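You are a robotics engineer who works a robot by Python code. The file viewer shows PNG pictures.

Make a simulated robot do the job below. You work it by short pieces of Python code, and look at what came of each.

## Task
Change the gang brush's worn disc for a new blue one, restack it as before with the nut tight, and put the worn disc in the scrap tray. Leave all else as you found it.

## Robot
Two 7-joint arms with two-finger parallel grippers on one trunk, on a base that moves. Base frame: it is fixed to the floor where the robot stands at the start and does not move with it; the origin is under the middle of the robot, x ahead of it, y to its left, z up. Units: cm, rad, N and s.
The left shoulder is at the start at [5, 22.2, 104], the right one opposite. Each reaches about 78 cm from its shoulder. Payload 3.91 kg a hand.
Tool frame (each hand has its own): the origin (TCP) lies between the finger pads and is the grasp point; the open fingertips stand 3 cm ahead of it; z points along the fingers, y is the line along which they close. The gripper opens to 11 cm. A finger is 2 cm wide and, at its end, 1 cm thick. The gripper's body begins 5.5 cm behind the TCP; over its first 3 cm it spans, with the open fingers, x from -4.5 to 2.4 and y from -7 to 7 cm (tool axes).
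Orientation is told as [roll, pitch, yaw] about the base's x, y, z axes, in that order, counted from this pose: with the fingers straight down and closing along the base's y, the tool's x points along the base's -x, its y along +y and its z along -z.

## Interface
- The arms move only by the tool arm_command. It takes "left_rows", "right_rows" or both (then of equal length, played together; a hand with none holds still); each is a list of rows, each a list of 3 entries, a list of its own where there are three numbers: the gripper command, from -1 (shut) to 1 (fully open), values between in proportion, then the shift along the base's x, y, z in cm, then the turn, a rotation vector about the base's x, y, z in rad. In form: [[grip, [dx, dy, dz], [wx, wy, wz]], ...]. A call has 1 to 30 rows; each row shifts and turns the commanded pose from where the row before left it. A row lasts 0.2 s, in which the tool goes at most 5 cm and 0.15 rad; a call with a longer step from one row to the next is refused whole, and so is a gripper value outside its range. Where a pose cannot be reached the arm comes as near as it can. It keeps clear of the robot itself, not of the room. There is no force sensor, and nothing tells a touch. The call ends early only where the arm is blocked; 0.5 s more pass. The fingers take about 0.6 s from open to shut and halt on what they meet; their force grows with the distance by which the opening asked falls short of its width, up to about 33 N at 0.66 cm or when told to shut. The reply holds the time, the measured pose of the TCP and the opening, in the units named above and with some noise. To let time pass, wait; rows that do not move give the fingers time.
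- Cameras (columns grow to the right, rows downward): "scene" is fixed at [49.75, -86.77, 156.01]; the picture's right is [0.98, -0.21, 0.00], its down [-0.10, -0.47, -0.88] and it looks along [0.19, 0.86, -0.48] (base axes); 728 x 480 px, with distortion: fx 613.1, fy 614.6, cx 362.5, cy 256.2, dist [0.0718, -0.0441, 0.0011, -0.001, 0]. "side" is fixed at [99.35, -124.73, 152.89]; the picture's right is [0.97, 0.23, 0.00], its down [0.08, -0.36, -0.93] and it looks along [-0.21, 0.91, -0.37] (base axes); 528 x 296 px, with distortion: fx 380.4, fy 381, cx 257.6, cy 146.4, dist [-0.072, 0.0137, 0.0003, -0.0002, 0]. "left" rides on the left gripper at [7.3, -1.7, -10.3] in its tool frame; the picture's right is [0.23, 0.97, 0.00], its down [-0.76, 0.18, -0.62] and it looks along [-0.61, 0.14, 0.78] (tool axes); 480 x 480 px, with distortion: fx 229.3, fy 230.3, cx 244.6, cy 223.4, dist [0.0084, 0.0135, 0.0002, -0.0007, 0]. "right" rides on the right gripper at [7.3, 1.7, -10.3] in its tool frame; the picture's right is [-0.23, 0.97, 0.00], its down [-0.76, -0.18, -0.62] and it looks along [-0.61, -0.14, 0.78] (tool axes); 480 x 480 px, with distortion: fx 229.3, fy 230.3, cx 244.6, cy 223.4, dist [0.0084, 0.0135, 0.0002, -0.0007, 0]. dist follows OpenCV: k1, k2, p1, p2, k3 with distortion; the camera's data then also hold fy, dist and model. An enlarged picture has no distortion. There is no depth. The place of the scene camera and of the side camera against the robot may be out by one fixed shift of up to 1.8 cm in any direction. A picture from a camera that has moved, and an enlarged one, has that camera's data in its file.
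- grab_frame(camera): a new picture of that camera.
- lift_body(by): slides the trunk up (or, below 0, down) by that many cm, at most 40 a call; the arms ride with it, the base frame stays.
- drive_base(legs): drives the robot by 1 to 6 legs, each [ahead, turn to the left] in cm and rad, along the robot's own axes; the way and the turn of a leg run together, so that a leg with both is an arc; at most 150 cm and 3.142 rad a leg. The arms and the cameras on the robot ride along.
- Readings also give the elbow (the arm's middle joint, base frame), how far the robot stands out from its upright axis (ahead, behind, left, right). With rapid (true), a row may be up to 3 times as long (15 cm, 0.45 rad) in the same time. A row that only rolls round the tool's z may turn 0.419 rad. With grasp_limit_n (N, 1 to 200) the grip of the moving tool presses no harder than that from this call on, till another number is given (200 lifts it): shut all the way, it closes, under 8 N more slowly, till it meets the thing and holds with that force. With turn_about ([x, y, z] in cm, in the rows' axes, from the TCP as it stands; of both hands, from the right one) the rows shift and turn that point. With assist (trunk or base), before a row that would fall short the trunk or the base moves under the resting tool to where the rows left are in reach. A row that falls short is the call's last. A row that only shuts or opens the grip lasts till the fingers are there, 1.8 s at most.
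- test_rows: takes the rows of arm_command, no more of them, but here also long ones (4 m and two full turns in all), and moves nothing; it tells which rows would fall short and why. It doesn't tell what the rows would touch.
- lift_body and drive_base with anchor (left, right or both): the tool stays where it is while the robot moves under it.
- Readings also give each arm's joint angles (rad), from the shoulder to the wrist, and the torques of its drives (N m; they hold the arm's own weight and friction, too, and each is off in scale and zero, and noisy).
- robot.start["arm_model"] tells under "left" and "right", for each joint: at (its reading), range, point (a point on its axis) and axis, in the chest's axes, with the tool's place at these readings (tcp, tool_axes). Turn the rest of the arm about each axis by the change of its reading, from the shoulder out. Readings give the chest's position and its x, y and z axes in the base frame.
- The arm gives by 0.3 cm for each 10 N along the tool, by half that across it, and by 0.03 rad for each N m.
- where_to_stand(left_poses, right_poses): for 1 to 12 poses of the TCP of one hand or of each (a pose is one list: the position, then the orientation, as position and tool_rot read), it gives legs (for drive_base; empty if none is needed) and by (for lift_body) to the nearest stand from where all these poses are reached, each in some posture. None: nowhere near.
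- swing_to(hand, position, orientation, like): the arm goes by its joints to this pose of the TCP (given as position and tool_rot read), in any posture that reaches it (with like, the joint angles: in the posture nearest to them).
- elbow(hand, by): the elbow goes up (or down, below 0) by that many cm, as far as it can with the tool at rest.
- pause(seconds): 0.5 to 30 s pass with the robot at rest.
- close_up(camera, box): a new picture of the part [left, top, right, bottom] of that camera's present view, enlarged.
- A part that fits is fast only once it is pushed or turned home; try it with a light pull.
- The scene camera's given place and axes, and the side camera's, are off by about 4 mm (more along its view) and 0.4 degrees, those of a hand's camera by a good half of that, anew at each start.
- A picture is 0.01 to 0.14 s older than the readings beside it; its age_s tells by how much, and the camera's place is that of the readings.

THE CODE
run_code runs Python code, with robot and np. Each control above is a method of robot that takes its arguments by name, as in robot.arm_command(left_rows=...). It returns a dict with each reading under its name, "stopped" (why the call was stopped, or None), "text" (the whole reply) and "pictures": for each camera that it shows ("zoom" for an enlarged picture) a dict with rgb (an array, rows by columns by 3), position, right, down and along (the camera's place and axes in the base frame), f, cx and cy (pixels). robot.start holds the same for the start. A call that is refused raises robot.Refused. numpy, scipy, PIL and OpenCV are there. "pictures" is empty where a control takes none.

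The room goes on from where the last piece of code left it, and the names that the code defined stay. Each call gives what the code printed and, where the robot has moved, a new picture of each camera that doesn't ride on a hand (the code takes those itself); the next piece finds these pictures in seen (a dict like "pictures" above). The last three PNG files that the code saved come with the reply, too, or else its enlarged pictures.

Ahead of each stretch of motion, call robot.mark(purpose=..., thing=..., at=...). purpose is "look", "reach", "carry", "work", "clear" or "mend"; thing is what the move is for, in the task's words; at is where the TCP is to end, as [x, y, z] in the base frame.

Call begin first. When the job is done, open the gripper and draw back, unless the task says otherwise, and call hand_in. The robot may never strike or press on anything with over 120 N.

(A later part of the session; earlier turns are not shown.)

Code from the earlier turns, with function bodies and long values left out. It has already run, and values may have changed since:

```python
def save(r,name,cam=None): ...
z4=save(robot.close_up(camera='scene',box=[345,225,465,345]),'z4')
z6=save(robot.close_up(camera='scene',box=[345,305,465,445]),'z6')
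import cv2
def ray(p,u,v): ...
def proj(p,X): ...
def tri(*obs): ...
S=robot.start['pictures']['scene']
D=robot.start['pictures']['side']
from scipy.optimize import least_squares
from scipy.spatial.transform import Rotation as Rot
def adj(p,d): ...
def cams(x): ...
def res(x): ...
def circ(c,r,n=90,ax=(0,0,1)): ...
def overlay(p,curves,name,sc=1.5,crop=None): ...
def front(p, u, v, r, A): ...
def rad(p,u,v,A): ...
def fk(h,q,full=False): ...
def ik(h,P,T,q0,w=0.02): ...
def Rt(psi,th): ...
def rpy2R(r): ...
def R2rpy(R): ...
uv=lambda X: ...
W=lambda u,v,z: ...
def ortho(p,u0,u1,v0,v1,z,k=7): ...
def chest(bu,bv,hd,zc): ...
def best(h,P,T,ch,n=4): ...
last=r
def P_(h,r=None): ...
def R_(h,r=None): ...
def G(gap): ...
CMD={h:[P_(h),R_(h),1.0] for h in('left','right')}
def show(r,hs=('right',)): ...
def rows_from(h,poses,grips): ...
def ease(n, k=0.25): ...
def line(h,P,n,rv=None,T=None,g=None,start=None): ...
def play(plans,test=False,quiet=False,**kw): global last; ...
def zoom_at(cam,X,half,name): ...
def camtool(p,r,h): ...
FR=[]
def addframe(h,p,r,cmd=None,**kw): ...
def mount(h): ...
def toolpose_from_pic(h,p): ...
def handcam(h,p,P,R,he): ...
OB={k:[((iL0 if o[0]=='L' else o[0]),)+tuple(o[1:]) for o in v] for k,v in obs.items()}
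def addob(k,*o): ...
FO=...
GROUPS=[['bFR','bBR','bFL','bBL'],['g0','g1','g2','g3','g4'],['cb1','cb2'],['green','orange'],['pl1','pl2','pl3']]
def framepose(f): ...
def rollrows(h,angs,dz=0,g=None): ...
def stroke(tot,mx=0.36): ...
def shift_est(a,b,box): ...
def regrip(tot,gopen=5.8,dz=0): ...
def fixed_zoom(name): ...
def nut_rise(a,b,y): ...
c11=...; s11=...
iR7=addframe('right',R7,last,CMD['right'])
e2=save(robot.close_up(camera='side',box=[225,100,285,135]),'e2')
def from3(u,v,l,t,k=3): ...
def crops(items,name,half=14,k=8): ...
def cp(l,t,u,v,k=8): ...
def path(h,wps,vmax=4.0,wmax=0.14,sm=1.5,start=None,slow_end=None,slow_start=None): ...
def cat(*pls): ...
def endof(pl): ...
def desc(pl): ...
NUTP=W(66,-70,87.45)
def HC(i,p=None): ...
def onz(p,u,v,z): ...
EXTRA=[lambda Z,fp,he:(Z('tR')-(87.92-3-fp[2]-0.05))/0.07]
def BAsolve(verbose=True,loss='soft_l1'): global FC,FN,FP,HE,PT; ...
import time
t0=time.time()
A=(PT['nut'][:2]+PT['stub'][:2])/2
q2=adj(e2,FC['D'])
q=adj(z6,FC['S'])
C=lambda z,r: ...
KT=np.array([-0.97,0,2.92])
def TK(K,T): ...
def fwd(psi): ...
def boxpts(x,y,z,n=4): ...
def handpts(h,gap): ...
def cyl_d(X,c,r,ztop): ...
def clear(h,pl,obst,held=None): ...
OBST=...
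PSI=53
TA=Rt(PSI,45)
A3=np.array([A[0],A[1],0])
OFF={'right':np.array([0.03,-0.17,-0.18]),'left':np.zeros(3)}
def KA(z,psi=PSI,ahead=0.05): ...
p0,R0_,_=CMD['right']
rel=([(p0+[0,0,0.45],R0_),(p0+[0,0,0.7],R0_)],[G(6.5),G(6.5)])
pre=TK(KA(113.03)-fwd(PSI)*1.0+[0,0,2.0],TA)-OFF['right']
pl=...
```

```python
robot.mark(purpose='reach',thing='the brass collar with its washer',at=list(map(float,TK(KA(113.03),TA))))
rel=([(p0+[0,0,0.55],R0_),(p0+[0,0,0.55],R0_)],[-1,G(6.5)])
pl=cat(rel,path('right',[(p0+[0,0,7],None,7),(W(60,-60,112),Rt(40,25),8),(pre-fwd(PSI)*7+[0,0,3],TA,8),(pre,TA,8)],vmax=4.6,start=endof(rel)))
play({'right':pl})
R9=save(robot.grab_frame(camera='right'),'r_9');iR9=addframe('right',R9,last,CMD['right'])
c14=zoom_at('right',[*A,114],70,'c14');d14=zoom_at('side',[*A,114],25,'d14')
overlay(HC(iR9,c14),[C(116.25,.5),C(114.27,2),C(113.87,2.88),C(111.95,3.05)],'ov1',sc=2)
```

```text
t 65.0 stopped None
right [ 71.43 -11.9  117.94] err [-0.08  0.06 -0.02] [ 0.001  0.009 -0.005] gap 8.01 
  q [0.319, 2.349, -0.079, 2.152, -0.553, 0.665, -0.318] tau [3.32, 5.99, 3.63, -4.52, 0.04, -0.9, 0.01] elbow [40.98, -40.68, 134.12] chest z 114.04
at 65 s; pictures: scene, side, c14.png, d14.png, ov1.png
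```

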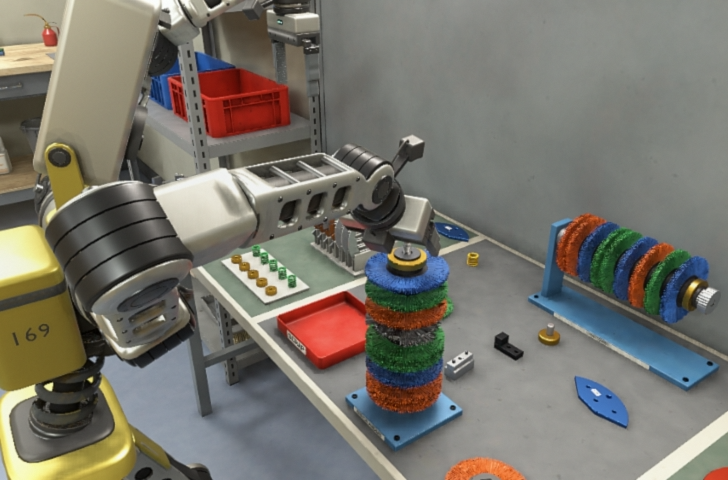

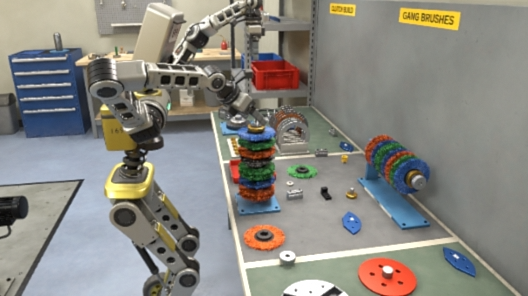

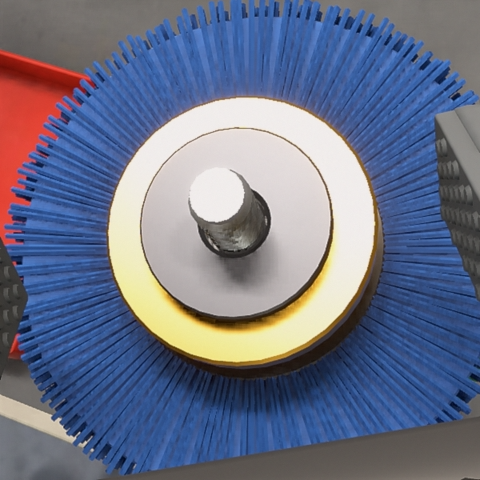

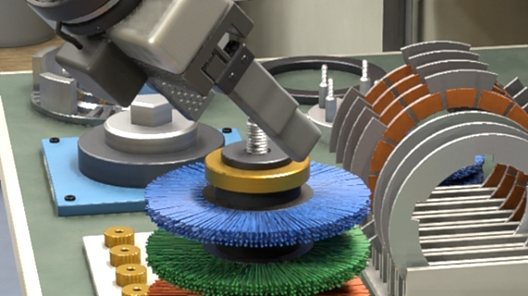

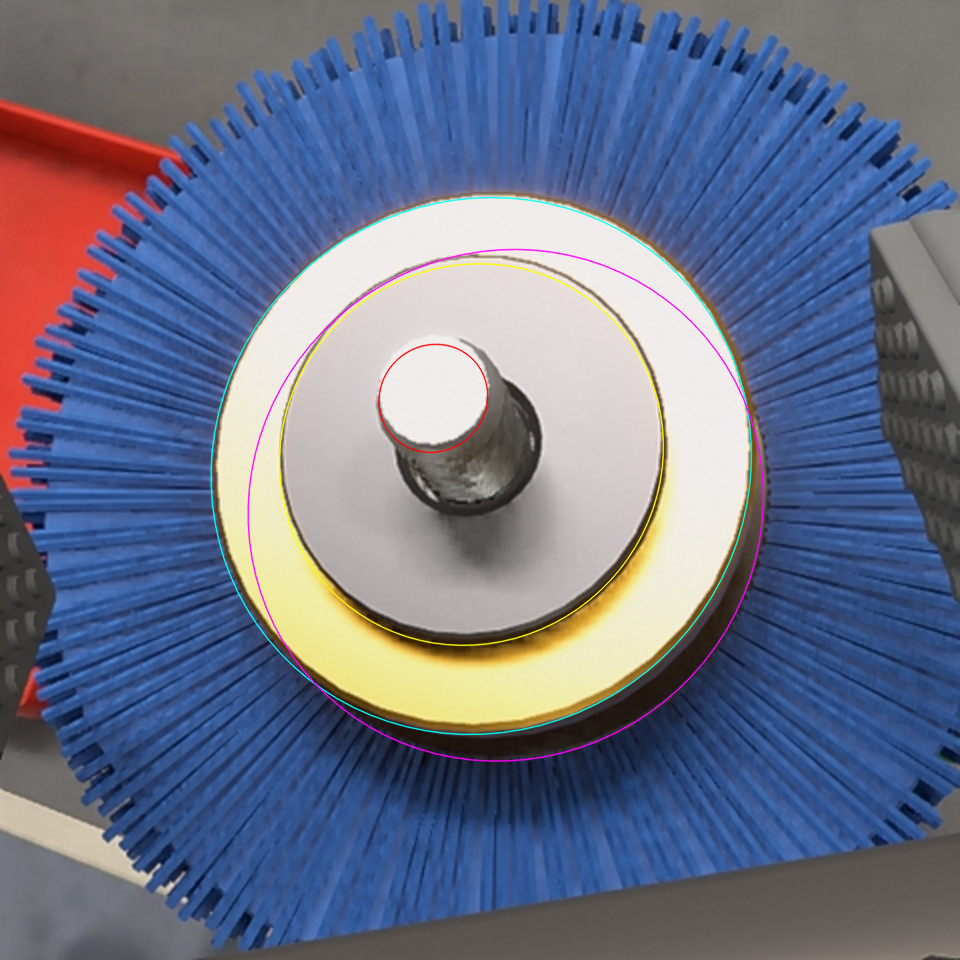

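```python
def curpose(h,p=None):
    p=p or robot.grab_frame(camera=h)['pictures'][h];P2,R2_=toolpose_from_pic(h,p)
    return (P_(h)+P2)/2,Rot.from_matrix([R_(h),R2_]).mean().as_matrix()
def camnow(h,p): return handcam(h,p,*curpose(h,p),HE[h])
def fingerlines(h,P=None,R=None,gap=None):
    if P is None: P,R=curpose(h)
    gap=gap or last[h+'_finger_gap'];out=[]
    for s in(-1,1):
        for dy in (0.1,1.1):
            y=s*(gap/2+dy);out.append(P+np.array([[-.97,y,-1],[-.97,y,2.92],[.97,y,2.92],[.97,y,-1]])@R.T)
    return out
overlay(adj(d14,FC['D']),fingerlines('right')+[C(113.87,2.88)],'ov2',sc=4,crop=(150,50,380,230))
s14=fixed_zoom('s14')
overlay(adj(s14,FC['S']),fingerlines('right')+[C(113.87,2.88)],'ov3',sc=1.5)
P,R=curpose('right');print(P-CMD['right'][0],onz(camnow('right',c14),217,195,116.26),'K',P+R@KT)
```

```text
[ 0.024 -0.008 -0.083] [ 73.    -10.237 116.26 ] K [ 72.345 -10.865 115.12 ]
at 65 s; pictures: ov2.png, s14.png, ov3.png
```

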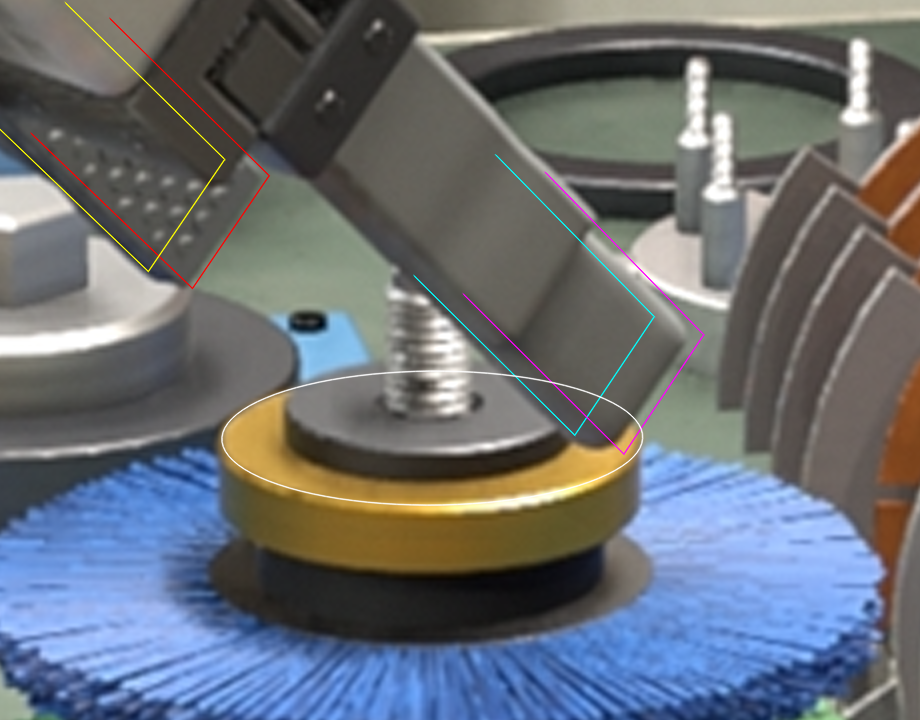

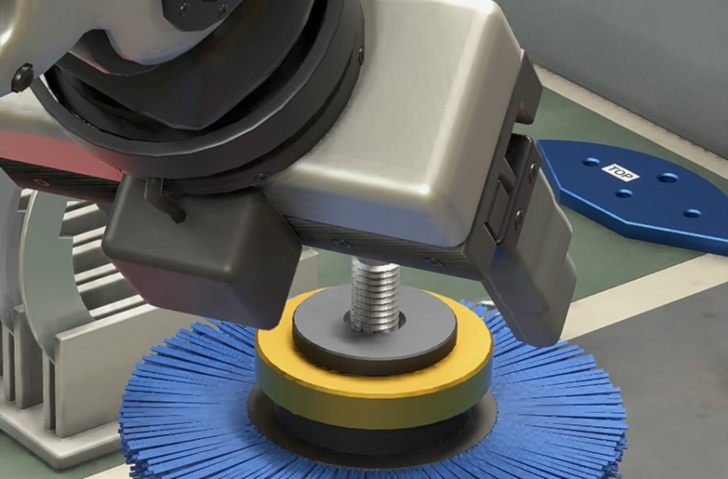

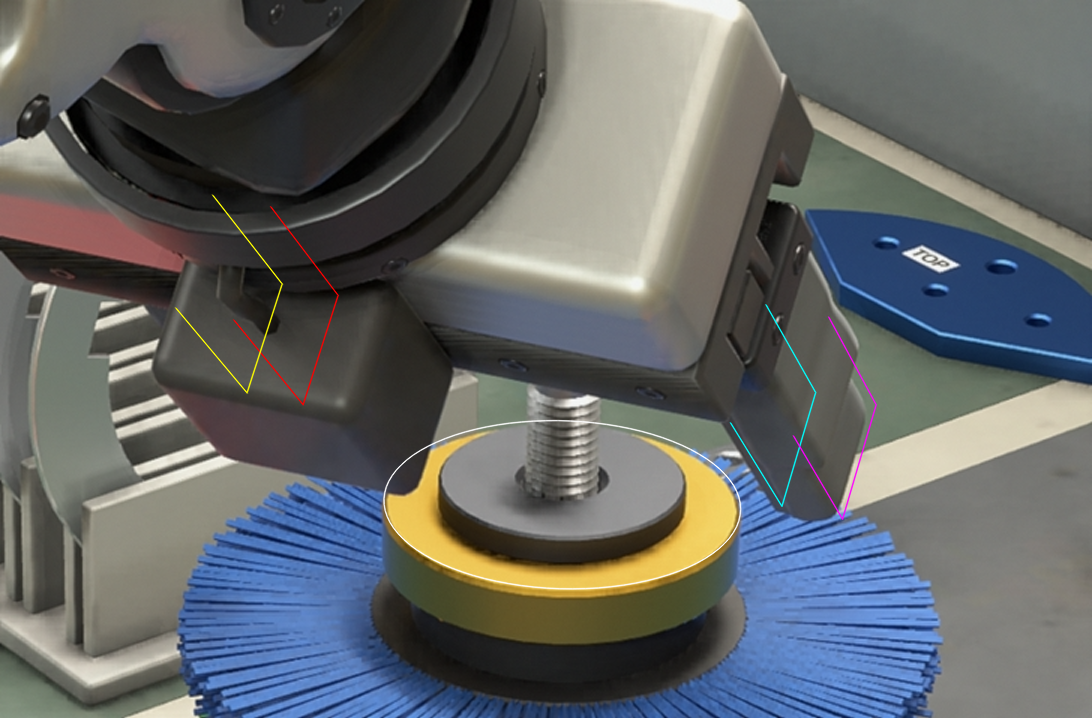

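```python
A=np.array([72.98,-10.25]);A3=np.array([*A,0]);OFF['right']=np.array([0.0,0.0,-0.08])
po,gr=line('right',TK(KA(113.05),TA)-OFF['right'],4,g=G(7.0))
play({'right':(po+[po[-1]],gr+[-1])})
def look(h,tag,X=None,half=70,side=True):
    X=X if X is not None else curpose(h)[0]+curpose(h)[1]@KT
    c=zoom_at(h,X,half,'c'+tag);d=zoom_at('side',X,25,'d'+tag) if side else None
    P,R=curpose(h);print('K',P+R@KT,'off',P-CMD[h][0]);return c,d
c15,d15=look('right','15')
```

```text
t 67.1 stopped None
right [ 72.21 -11.17 115.73] err [ 0.03  0.14 -0.15] [ 0.     0.009 -0.002] gap 5.72 
  q [0.244, 2.346, -0.08, 2.176, -0.586, 0.576, -0.314] tau [3.38, 6.47, 3.72, -4.16, 0.07, -0.79, 0.02] elbow [42.63, -40.01, 134.5] chest z 114.04
K [ 73.086 -10.173 112.913] off [ 0.098  0.04  -0.209]
at 67 s; pictures: scene, side, c15.png, d15.png
```

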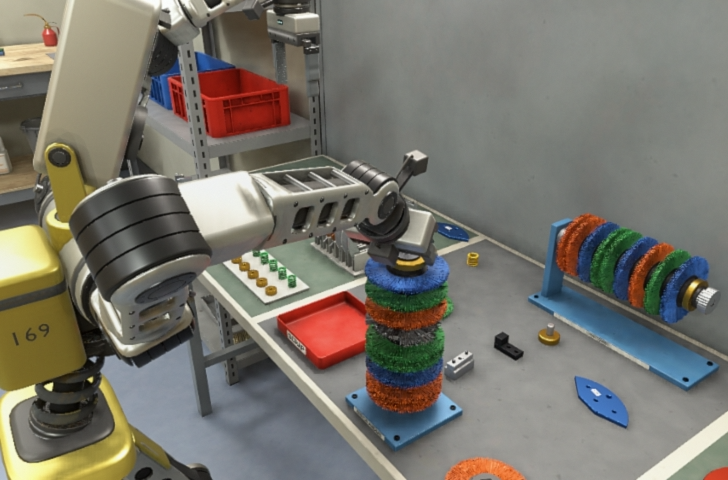

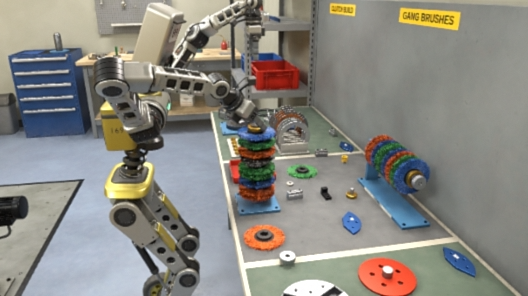

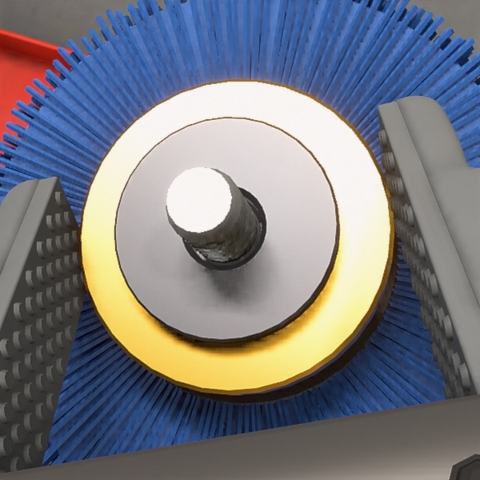

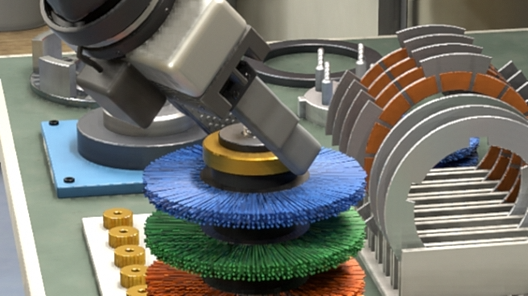

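```python
COLP=W(80,-66.5,0);TC=Rt(18,45)
robot.mark(purpose='carry',thing='the brass collar with its washer',at=list(map(float,TK(COLP+[0,0,85.05],TC))))
GR={'collar':[CMD['right'][0].copy(),CMD['right'][1].copy()]}
play({'right':line('right',CMD['right'][0]+[0,0,5.0],6)})
c16,d16=look('right','16')
s16=fixed_zoom('s16')
```

```text
t 68.8 stopped None
right [ 72.26 -11.28 120.59] err [ 0.08  0.03 -0.29] [-0.002  0.01  -0.003] gap 5.72 
  q [0.276, 2.33, 0.031, 2.059, -0.567, 0.759, -0.269] tau [4.09, 6.19, 4.13, -4.96, 0.12, -1.31, -0.03] elbow [42.09, -40.63, 134.19] chest z 113.84
K [ 73.081 -10.31  117.776] off [ 0.094 -0.093 -0.345]
at 69 s; pictures: scene, side, c16.png, d16.png, s16.png
```

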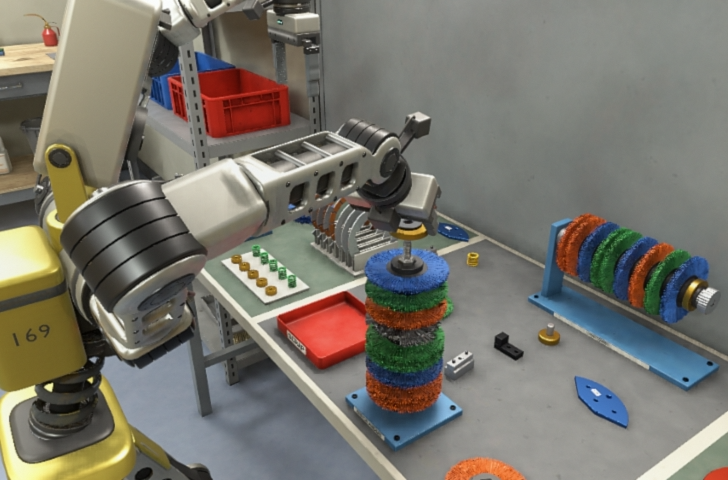

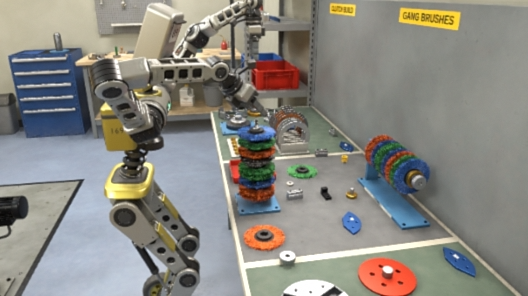

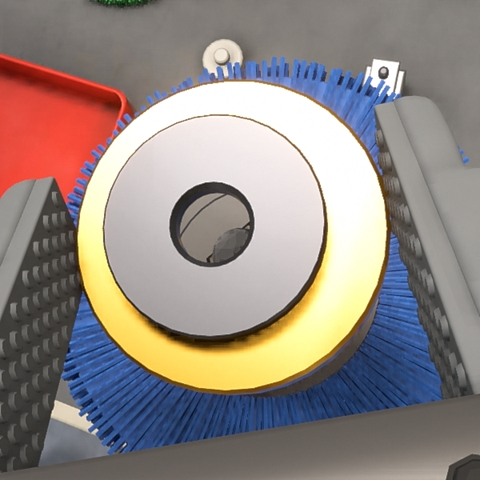

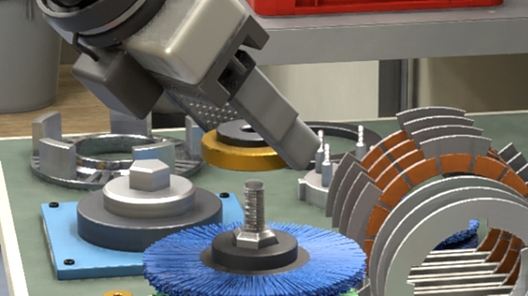

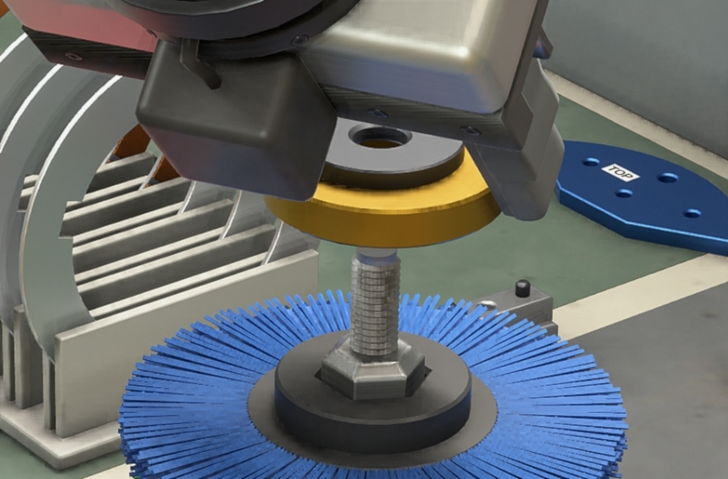

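```python
PILE=W(78,-53,0)
tgt=TK(COLP+[0,0,85.15],TC)
pl=path('right',[(TK(W(70,-52,117.5),Rt(42,45)),Rt(42,45),None),(tgt+[0,0,10],TC,None),(tgt+[0,0,0.8],TC,None)],vmax=4.5)
pl=(pl[0][:-1],pl[1][:-1]);pl=cat(pl,line('right',tgt,2,start=endof(pl)))
clear('right',pl,OBST,held=(2.9,-0.1));t=robot.test_rows(right_rows=rows_from('right',*pl));print(t['text'],len(pl[0]))
if 'every row' in t['text']:
    play({'right':pl})
    c17,d17=look('right','17')
```

```text
{('fing', 'arbor'): 1.7, ('fing', 'table'): 0.2, ('body', 'nut'): 3.3, ('body', 'table'): 3.7, ('held', 'arbor'): 1.7, ('held', 'table'): 0.2}
every row is in reach 17
t 72.7 stopped None
right [ 98.14 -30.5   87.95] err [-0.17 -0.12  0.05] [ 0.     0.004 -0.004] gap 5.72 
  q [-1.161, 2.295, 0.072, 1.121, 0.815, 0.246, -1.58] tau [10.85, 5.11, 2.68, -4.57, 0.19, 0.14, 0.06] elbow [63.58, -32.79, 120.13] chest z 113.88
K [ 99.51  -30.155  85.104] off [-0.108 -0.192 -0.042]
at 73 s; pictures: scene, side, c17.png, d17.png
```

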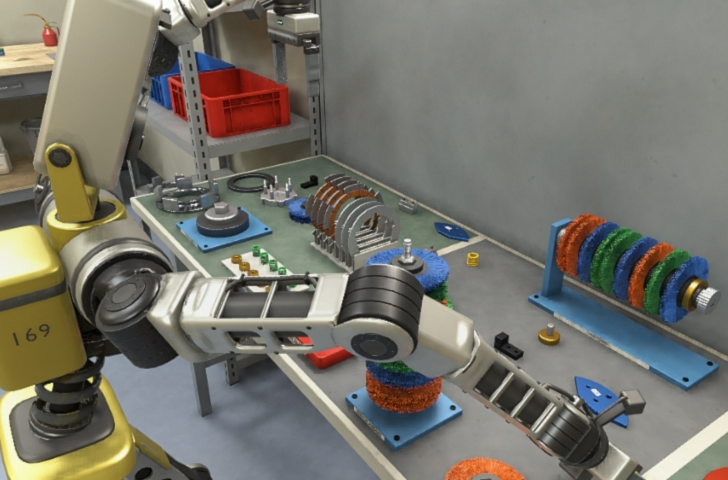

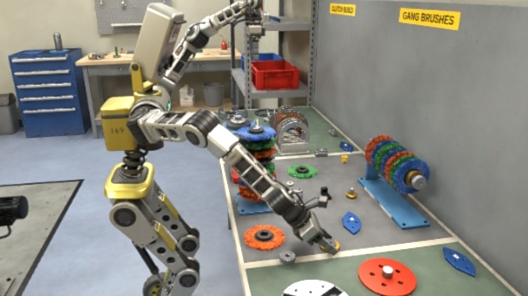

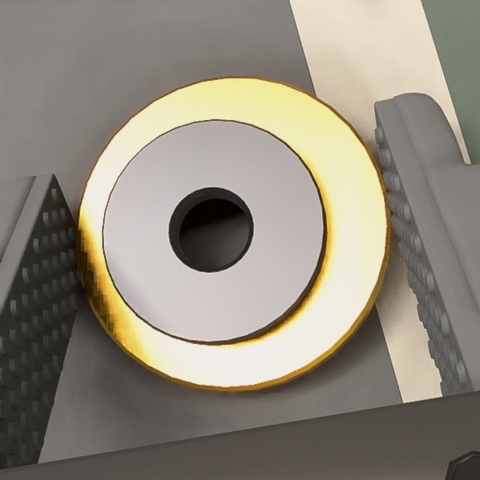

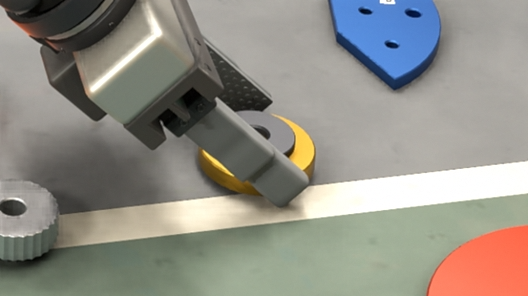

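```python
PARK={'collar':[CMD['right'][0].copy(),CMD['right'][1].copy()]}
OBST['collar']=(COLP,2.9,86.3)
OFF['right']=np.array([0.07,0.0,-0.2])
def reach_arbor(zK,gopen=6.6,relgap=6.6,via=None):
    p0,R0_,_=CMD['right'];tg=TK(KA(zK),TA)-OFF['right'];f=fwd(PSI)
    rel=([(p0,R0_)],[G(relgap)])
    hi=max(zK+5,p0[2]+3)
    wps=[(p0+[0,0,4.5],None,relgap)]+(via or [])+[(tg-f*6+[0,0,4.5],TA,gopen),(tg+[0,0,1.6],TA,gopen),(tg,TA,gopen)]
    pl=cat(rel,path('right',wps,vmax=4.6,start=endof(rel)))
    return pl[0]+[pl[0][-1]],pl[1]+[-1]
def run(h,pl,held=None,**kw):
    clear(h,pl,OBST,held);t=robot.test_rows(**{h+'_rows':rows_from(h,*pl)})
    if 'every row is in reach' not in t['text']: print(t['text']);raise Exception('not in reach')
    return play({h:pl},**kw)
robot.mark(purpose='reach',thing='the top blue disc',at=list(map(float,TK(KA(112.13),TA))))
pl=reach_arbor(112.13,relgap=7.5,via=[(TK(W(65,-55,112),Rt(40,45)),Rt(40,45),7)])
desc(pl);clear('right',pl,OBST)
```

```text
[ 78.6 -66.4] 87.9 tilt 45 psi 18 g 0.36
[ 78.6 -66.4] 88.18 tilt 45 psi 18 g 0.36
[ 78.5 -66.3] 89.94 tilt 45 psi 18 g 0.36
[ 77.5 -65.6] 93.42 tilt 45 psi 20 g 0.36
[ 75.5 -64.1] 97.1 tilt 45 psi 23 g 0.34
[ 73.2 -62.4] 100.56 tilt 45 psi 26 g 0.33
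[ 70.8 -60.6] 104.11 tilt 45 psi 30 g 0.32
[ 68.4 -58.9] 107.66 tilt 45 psi 33 g 0.30
[ 66.1 -57.1] 111.16 tilt 45 psi 37 g 0.29
[ 63.8 -54.9] 114.08 tilt 45 psi 40 g 0.27
[ 61.8 -51.5] 116.05 tilt 45 psi 44 g 0.25
[ 59.8 -47.6] 117.47 tilt 45 psi 47 g 0.23
[ 58.3 -43.9] 118.53 tilt 45 psi 51 g 0.21
[ 58.9 -40.9] 118.25 tilt 45 psi 53 g 0.20
[ 61.  -39.2] 116.54 tilt 45 psi 53 g 0.20
[ 61.9 -38.6] 115.32 tilt 45 psi 53 g 0.20
[ 62.  -38.6] 115.08 tilt 45 psi 53 g 0.20
[ 62.  -38.6] 115.08 tilt 45 psi 53 g -1.00
{('fing', 'stack'): 0.3, ('fing', 'arbor'): 0.9, ('fing', 'table'): 0.2, ('fing', 'collar'): 0.9, ('body', 'nut'): 3.3, ('body', 'table'): 3.7}
at 73 s; pictures: none, as the robot has not moved
```

```python
def reach_arbor(zK,gopen=6.6,relgap=6.6,via=None):
    p0,R0_,_=CMD['right'];tg=TK(KA(zK),TA)-OFF['right'];f=fwd(PSI)
    rel=([(p0,R0_)],[G(relgap)])
    wps=[(p0+[0,0,4.5],None,relgap)]+(via or [])+[(tg-f*8+[0,0,5],TA,gopen),(tg-f*0.8+[0,0,2.0],TA,gopen),(tg,TA,gopen)]
    pl=cat(rel,path('right',wps,vmax=4.6,start=endof(rel)))
    return pl[0]+[pl[0][-1]],pl[1]+[-1]
pl=reach_arbor(112.13,relgap=7.5,via=[(TK(W(64,-55,112),Rt(40,45)),Rt(40,45),7)])
run('right',pl)
c18,d18=look('right','18')
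```

```text
{('fing', 'stack'): 0.3, ('fing', 'arbor'): 0.9, ('fing', 'table'): 0.2, ('fing', 'collar'): 0.9, ('body', 'nut'): 3.3, ('body', 'table'): 3.7}
t 77.5 stopped None
right [ 72.07 -11.28 115.26] err [-0.04  0.03  0.18] [ 0.006  0.005 -0.002] gap 4.71 
  q [0.25, 2.344, -0.101, 2.187, -0.579, 0.555, -0.335] tau [3.53, 6.14, 3.71, -5.05, -0.09, -1.19, -0.01] elbow [42.48, -40.26, 134.73] chest z 113.92
K [ 72.951 -10.263 112.473] off [ 0.021 -0.068  0.14 ]
at 78 s; pictures: scene, side, c18.png, d18.png
```

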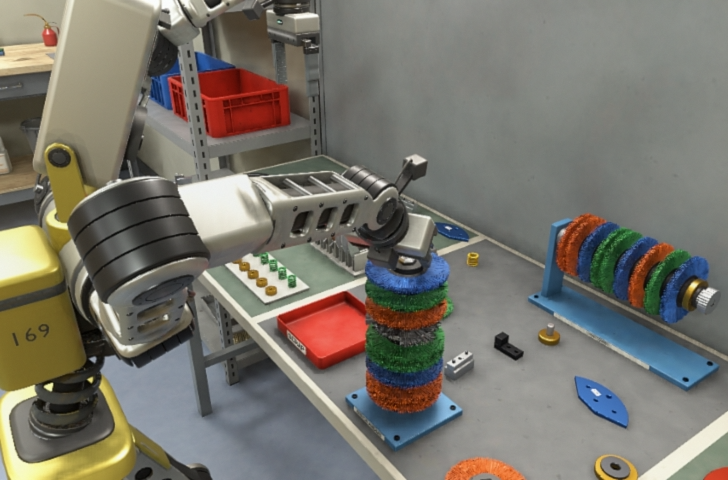

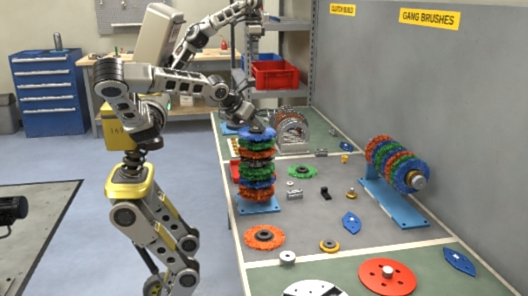

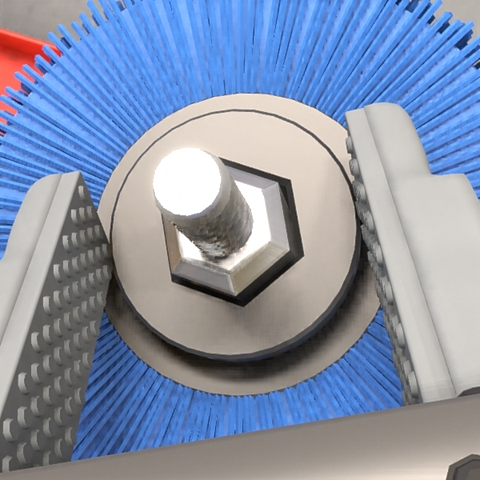

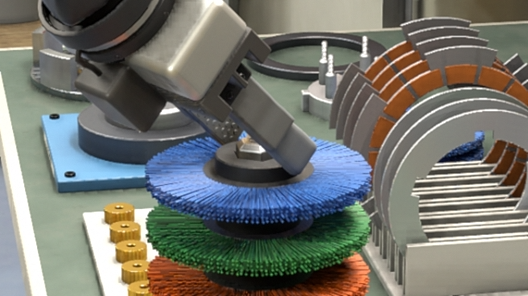

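```python
i18=addframe('right',c18,last,CMD['right'])
overlay(adj(d18,FC['D']),fingerlines('right')+[C(112.87,2.35),C(111.95,3.05)],'ov2',sc=4,crop=(150,70,380,230))
s18=fixed_zoom('s18')
overlay(adj(s18,FC['S']),fingerlines('right')+[C(112.87,2.35),C(111.95,3.05)],'ov3',sc=2.5,crop=(230,250,600,479))
overlay(camnow('right',c18),[C(116.25,.5),C(112.87,2.35),C(111.95,3.05)]+fingerlines('right')[::2],'ov1',sc=2)
for h in ['right']:
    p,T=fk(h,last[h+'_joint angles']);Rc=np.array(last['chest axes']).T;print(Rc@p+last['chest position'],last[h+'_position'])
```

```text
[ 72.174 -11.248 115.217] [72.07, -11.28, 115.26]
at 78 s; pictures: s18.png, ov3.png, ov1.png
```

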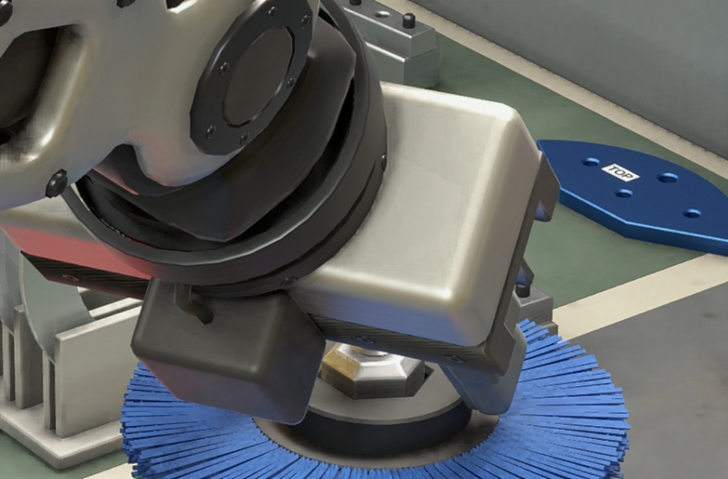

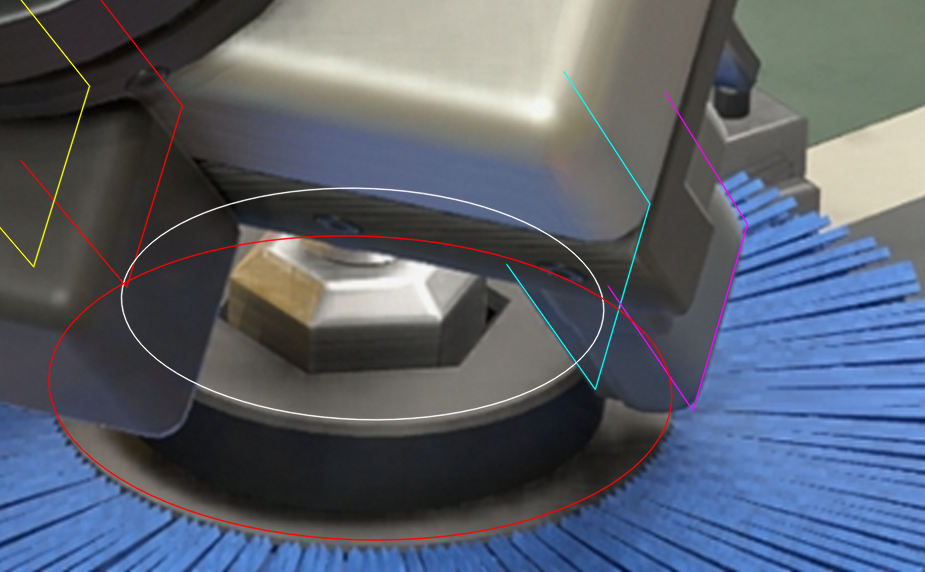

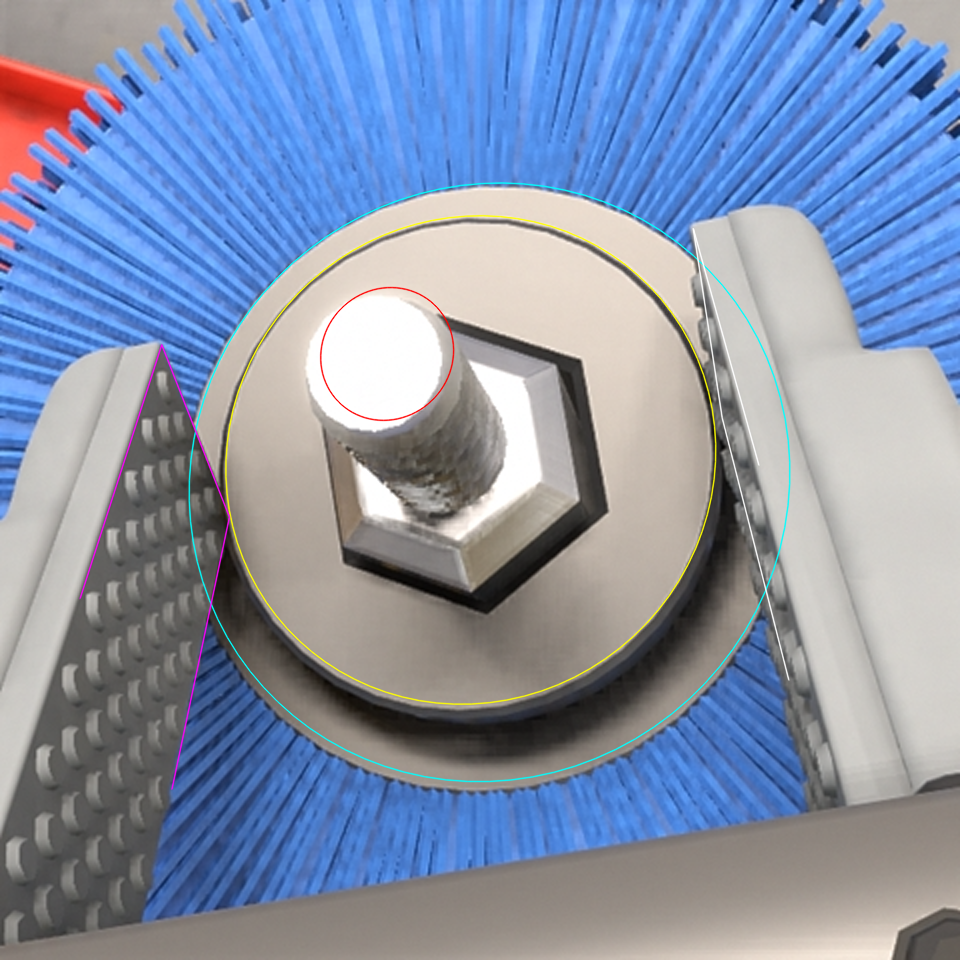

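```python
q=camnow('right',c18)
def hexfit(q,pts,z,sc=2,idx=None):
    X=np.array([onz(q,(u+.5)/sc-.5,(v+.5)/sc-.5,z)[:2] for u,v in pts]);c=X[:,0]+1j*X[:,1]
    idx=np.arange(len(pts)) if idx is None else np.array(idx)
    M=np.stack([np.ones(len(pts)),np.exp(-1j*np.pi/3*idx)],1);s=np.linalg.lstsq(M,c,rcond=None)[0]
    return np.array([s[0].real,s[0].imag]).round(3),round(abs(s[1]),3),round(np.degrees(np.angle(s[1]))%60,1),np.abs(M@s-c).max().round(3)
print('bore',hexfit(q,[(583,359),(608,511),(486,614),(341,563)],112.85))
print('arbor',hexfit(q,[(558,373),(581,495),(467,592),(344,549)],113.3))
print('arbor top',hexfit(q,[(523,378),(543,478),(459,544),(363,514)],113.65))
robot.mark(purpose='carry',thing='the top blue disc',at=list(map(float,TK(PILE+[0,0,86.3],TA))))
K0=curpose('right');K0=K0[0]+K0[1]@KT
GR['blue']=[CMD['right'][0].copy(),K0.copy()]
play({'right':line('right',CMD['right'][0]+[0,0,6.8],7)})
c19,d19=look('right','19')
```

```text
bore (array([ 72.926, -10.258]), np.float64(1.489), np.float64(52.6), np.float64(0.01))
arbor (array([ 72.856, -10.286]), np.float64(1.266), np.float64(52.5), np.float64(0.071))
arbor top (array([ 72.888, -10.264]), np.float64(0.938), np.float64(52.7), np.float64(0.024))
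t 79.3 stopped None
right [ 71.97 -11.27 122.07] err [-0.14  0.04  0.19] [ 0.005  0.004 -0.003] gap 4.68 
  q [0.283, 2.342, 0.051, 2.039, -0.541, 0.78, -0.272] tau [3.07, 5.86, 3.9, -4.63, 0.06, -1.11, 0.02] elbow [41.54, -40.45, 134.74] chest z 113.97
K [ 72.876 -10.183 119.254] off [-0.059  0.017  0.121]
at 79 s; pictures: scene, side, c19.png, d19.png
```

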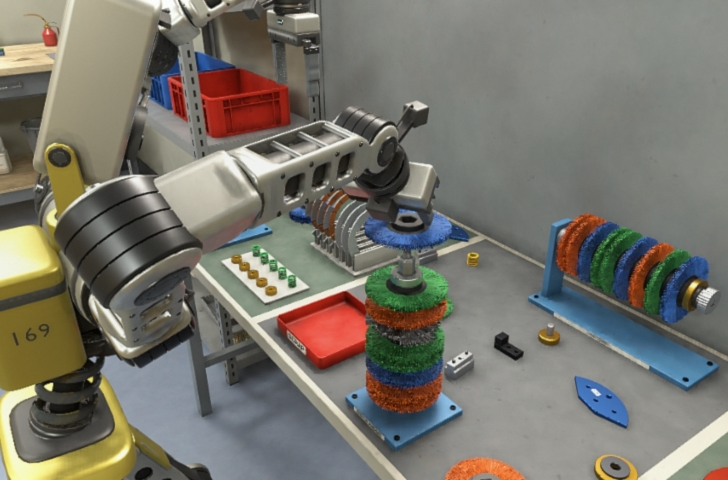

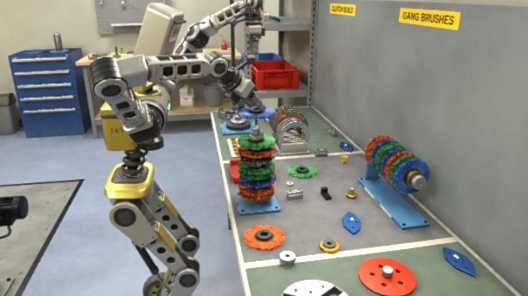

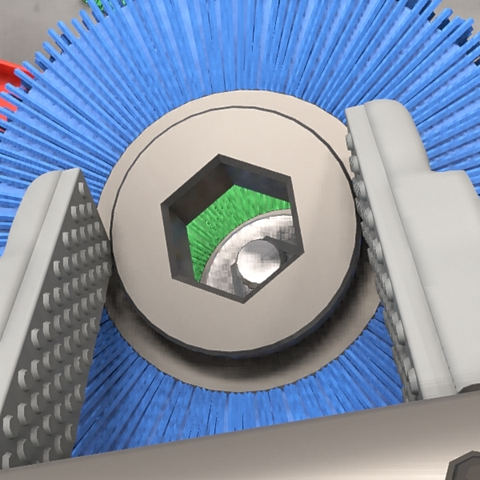

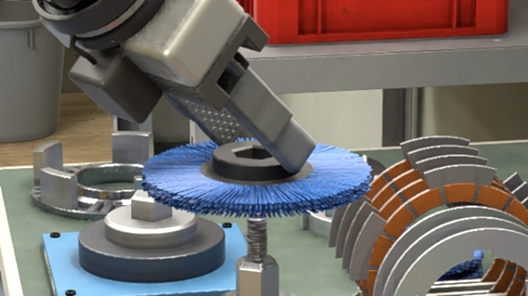

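```python
def upd_off(h,w=0.6):
    P,R=curpose(h);OFF[h]=(1-w)*OFF[h]+w*(P-CMD[h][0]);return P+R@KT
OFF['right']=np.array([-0.03,-0.02,0.13])
OBST['stack']=(A,6.3,109.0)
def to_pile(zK,held,over=0.12):
    tg=TK(PILE+[0,0,zK-over],TA)-OFF['right'];p0=CMD['right'][0]
    m=p0+(tg-p0)*[.62,.7,0]
    pl=path('right',[(m,None,None),(np.r_[tg[:2],max(tg[2]+8,p0[2]-12)],None,None),(tg+[0,0,0.9],None,None)],vmax=4.6)
    pl=(pl[0][:-1],pl[1][:-1]);return cat(pl,line('right',tg,2,start=endof(pl)))
run('right',to_pile(86.34,None),held=(6.3,-1.45))
c20,d20=look('right','20')
```

```text
{('fing', 'arbor'): 2.8, ('fing', 'table'): 1.1, ('body', 'ospare'): 3.7, ('held', 'arbor'): 1.4, ('held', 'table'): -0.3}
t 82.5 stopped None
right [ 91.75 -19.51  89.18] err [ 0.04 -0.12  0.34] [ 0.006  0.001 -0.003] gap 4.72 
  q [-1.154, 2.086, 0.482, 1.321, -0.093, 0.449, -1.384] tau [7.19, 3.91, 3.96, -1.83, 0.18, 0.01, -0.06] elbow [60.62, -37.57, 118.37] chest z 113.79
K [ 92.609 -18.396  86.377] off [ 0.069 -0.124  0.279]
at 83 s; pictures: scene, side, c20.png, d20.png
```

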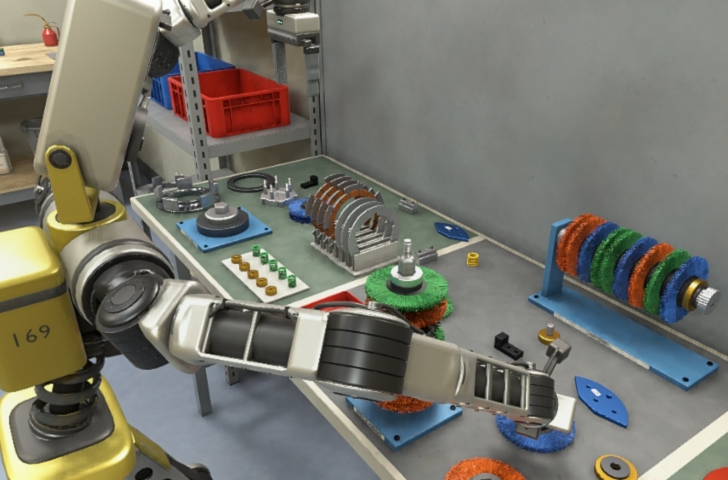

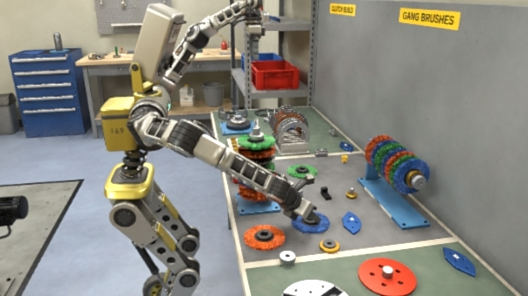

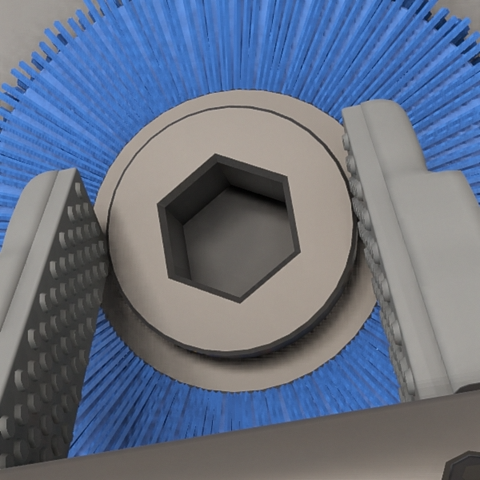

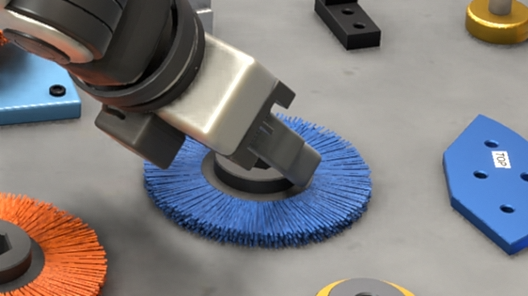

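```python
PILEK=np.array([92.61,-18.40,0]);PARK['blue']=86.38
A=np.array([72.94,-10.26]);A3=np.array([*A,0])
def approach(h,K,T,psi,wps0,gopen=6.6,relgap=6.6,back=8,up=5,hover=0.9,release=True):
    p0,R0_,g0=CMD[h];tg=TK(K,T)-OFF[h];f=fwd(psi)
    rel=([(p0,R0_)],[G(relgap)]) if release else ([],[])
    wps=wps0+[(tg-f*back+[0,0,up],T,gopen),(tg-f*0.6+[0,0,hover+1.2],T,gopen),(tg+[0,0,hover],T,gopen)]
    return cat(rel,path(h,wps,vmax=4.6,start=[p0,R0_,G(relgap) if release else g0]))
def final_grip(h,K,T,gap=5.9):
    upd_off(h,0.8);R=curpose(h)[1]
    po,gr=line(h,np.array(K)-R@KT-OFF[h],2,g=G(gap))
    return play({h:(po+[po[-1]]*2,gr+[gr[-1],-1])})
robot.mark(purpose='reach',thing='the first spacer',at=list(map(float,TK(KA(110.1),TA))))
p0=CMD['right'][0];OBST['pile']=(PILEK,6.2,85.8)
run('right',approach('right',KA(110.1),TA,PSI,[(p0+[0,0,4.5],None,6.6),(TK(W(66,-53,108),TA),TA,6.6)]))
print(upd_off('right',0.0))
final_grip('right',KA(110.1),TA)
c21,d21=look('right','21')
```

```text
{('fing', 'stack'): 1.8, ('fing', 'arbor'): 2.0, ('fing', 'table'): 1.1, ('fing', 'pile'): 0.2, ('body', 'arbor'): 3.6, ('body', 'ospare'): 3.7}
t 86.4 stopped None
right [ 72.12 -11.55 113.71] err [-0.05 -0.25  0.09] [ 0.005  0.002 -0.004] gap 6.6 
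  q [0.237, 2.353, -0.14, 2.22, -0.581, 0.497, -0.358] tau [3.0, 6.64, 3.95, -3.69, 0.06, -0.89, 0.06] elbow [42.59, -40.29, 134.79] chest z 113.95
[ 72.969 -10.474 110.937]
t 88.0 stopped None
right [ 72.14 -11.11 112.87] err [-0.03 -0.01  0.1 ] [ 0.003  0.004 -0.002] gap 4.65 
  q [0.215, 2.358, -0.141, 2.236, -0.592, 0.461, -0.353] tau [3.49, 5.94, 3.69, -4.06, 0.07, -0.75, -0.02] elbow [42.99, -39.94, 134.48] chest z 113.95
K [ 72.948 -10.114 110.156] off [-0.05  -0.12   0.135]
at 88 s; pictures: scene, side, c21.png, d21.png
```

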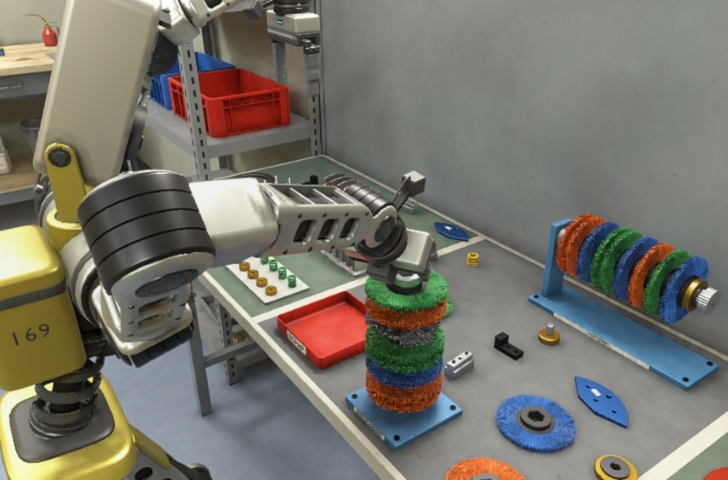

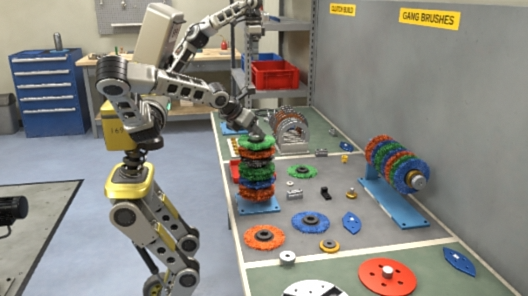

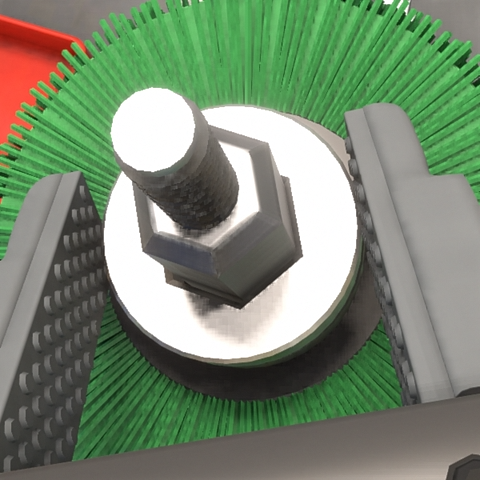

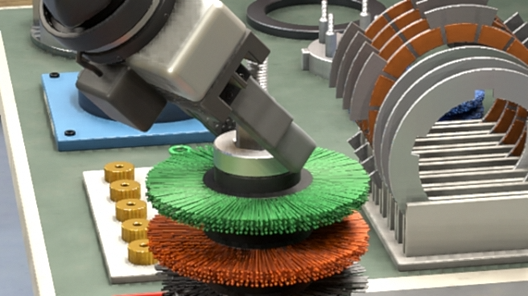

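```python
def Know(h): P,R=curpose(h);return P+R@KT
def lift_off(h,dz):
    n=max(5,int(np.ceil(dz/1.35)));r=play({h:line(h,CMD[h][0]+[0,0,dz],n)})
    assert r[h+'_finger_gap']>4.4 and not r['stopped']
def to_pile(zK,over=0.08,xy=None):
    xy=PILEK if xy is None else xy
    tg=TK(xy+[0,0,zK-over],TA)-OFF['right'];p0=CMD['right'][0]
    m=p0+(tg-p0)*[.62,.7,0]
    pl=path('right',[(m,None,None),(np.r_[tg[:2],max(tg[2]+8,p0[2]-12)],None,None),(tg+[0,0,0.9],None,None)],vmax=4.6)
    pl=(pl[0][:-1],pl[1][:-1]);return cat(pl,line('right',tg,2,start=endof(pl)))
robot.mark(purpose='carry',thing='the first spacer',at=list(map(float,TK(PILEK+[0,0,87.03],TA))))
Kg=Know('right');GR['sp1']=Kg
lift_off('right',7.7);c22,_=look('right','22',side=False);upd_off('right',.5)
off=(Kg-A3)*[1,1,0]
run('right',to_pile(87.03,xy=PILEK+off*0.7),held=(2.4,-0.33))
c23,d23=look('right','23')
```

```text
t 89.6 stopped None
right [ 72.09 -11.   120.51] err [-0.08  0.1   0.04] [ 0.003  0.002 -0.002] gap 4.65 
  q [0.276, 2.354, 0.019, 2.075, -0.541, 0.726, -0.284] tau [3.0, 6.55, 3.88, -4.44, 0.1, -1.01, 0.03] elbow [41.64, -40.11, 134.52] chest z 113.9
K [ 73.063  -9.995 117.729] off [0.062 0.002 0.008]
{('fing', 'arbor'): 1.3, ('fing', 'table'): 1.9, ('fing', 'pile'): 1.0, ('held', 'arbor'): 1.1, ('held', 'table'): 1.7, ('held', 'pile'): 0.8}
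t 93.0 stopped None
right [ 91.68 -19.3   89.92] err [-0.09 -0.02  0.26] [ 0.003  0.004 -0.002] gap 4.65 
  q [-1.143, 2.058, 0.527, 1.34, -0.239, 0.456, -1.264] tau [8.47, 4.91, 4.92, -1.88, 0.27, -0.43, 0.08] elbow [60.02, -38.0, 118.21] chest z 113.63
K [ 92.555 -18.268  87.103] off [-0.041 -0.091  0.194]
at 93 s; pictures: scene, side, c22.png, c23.png, d23.png
```

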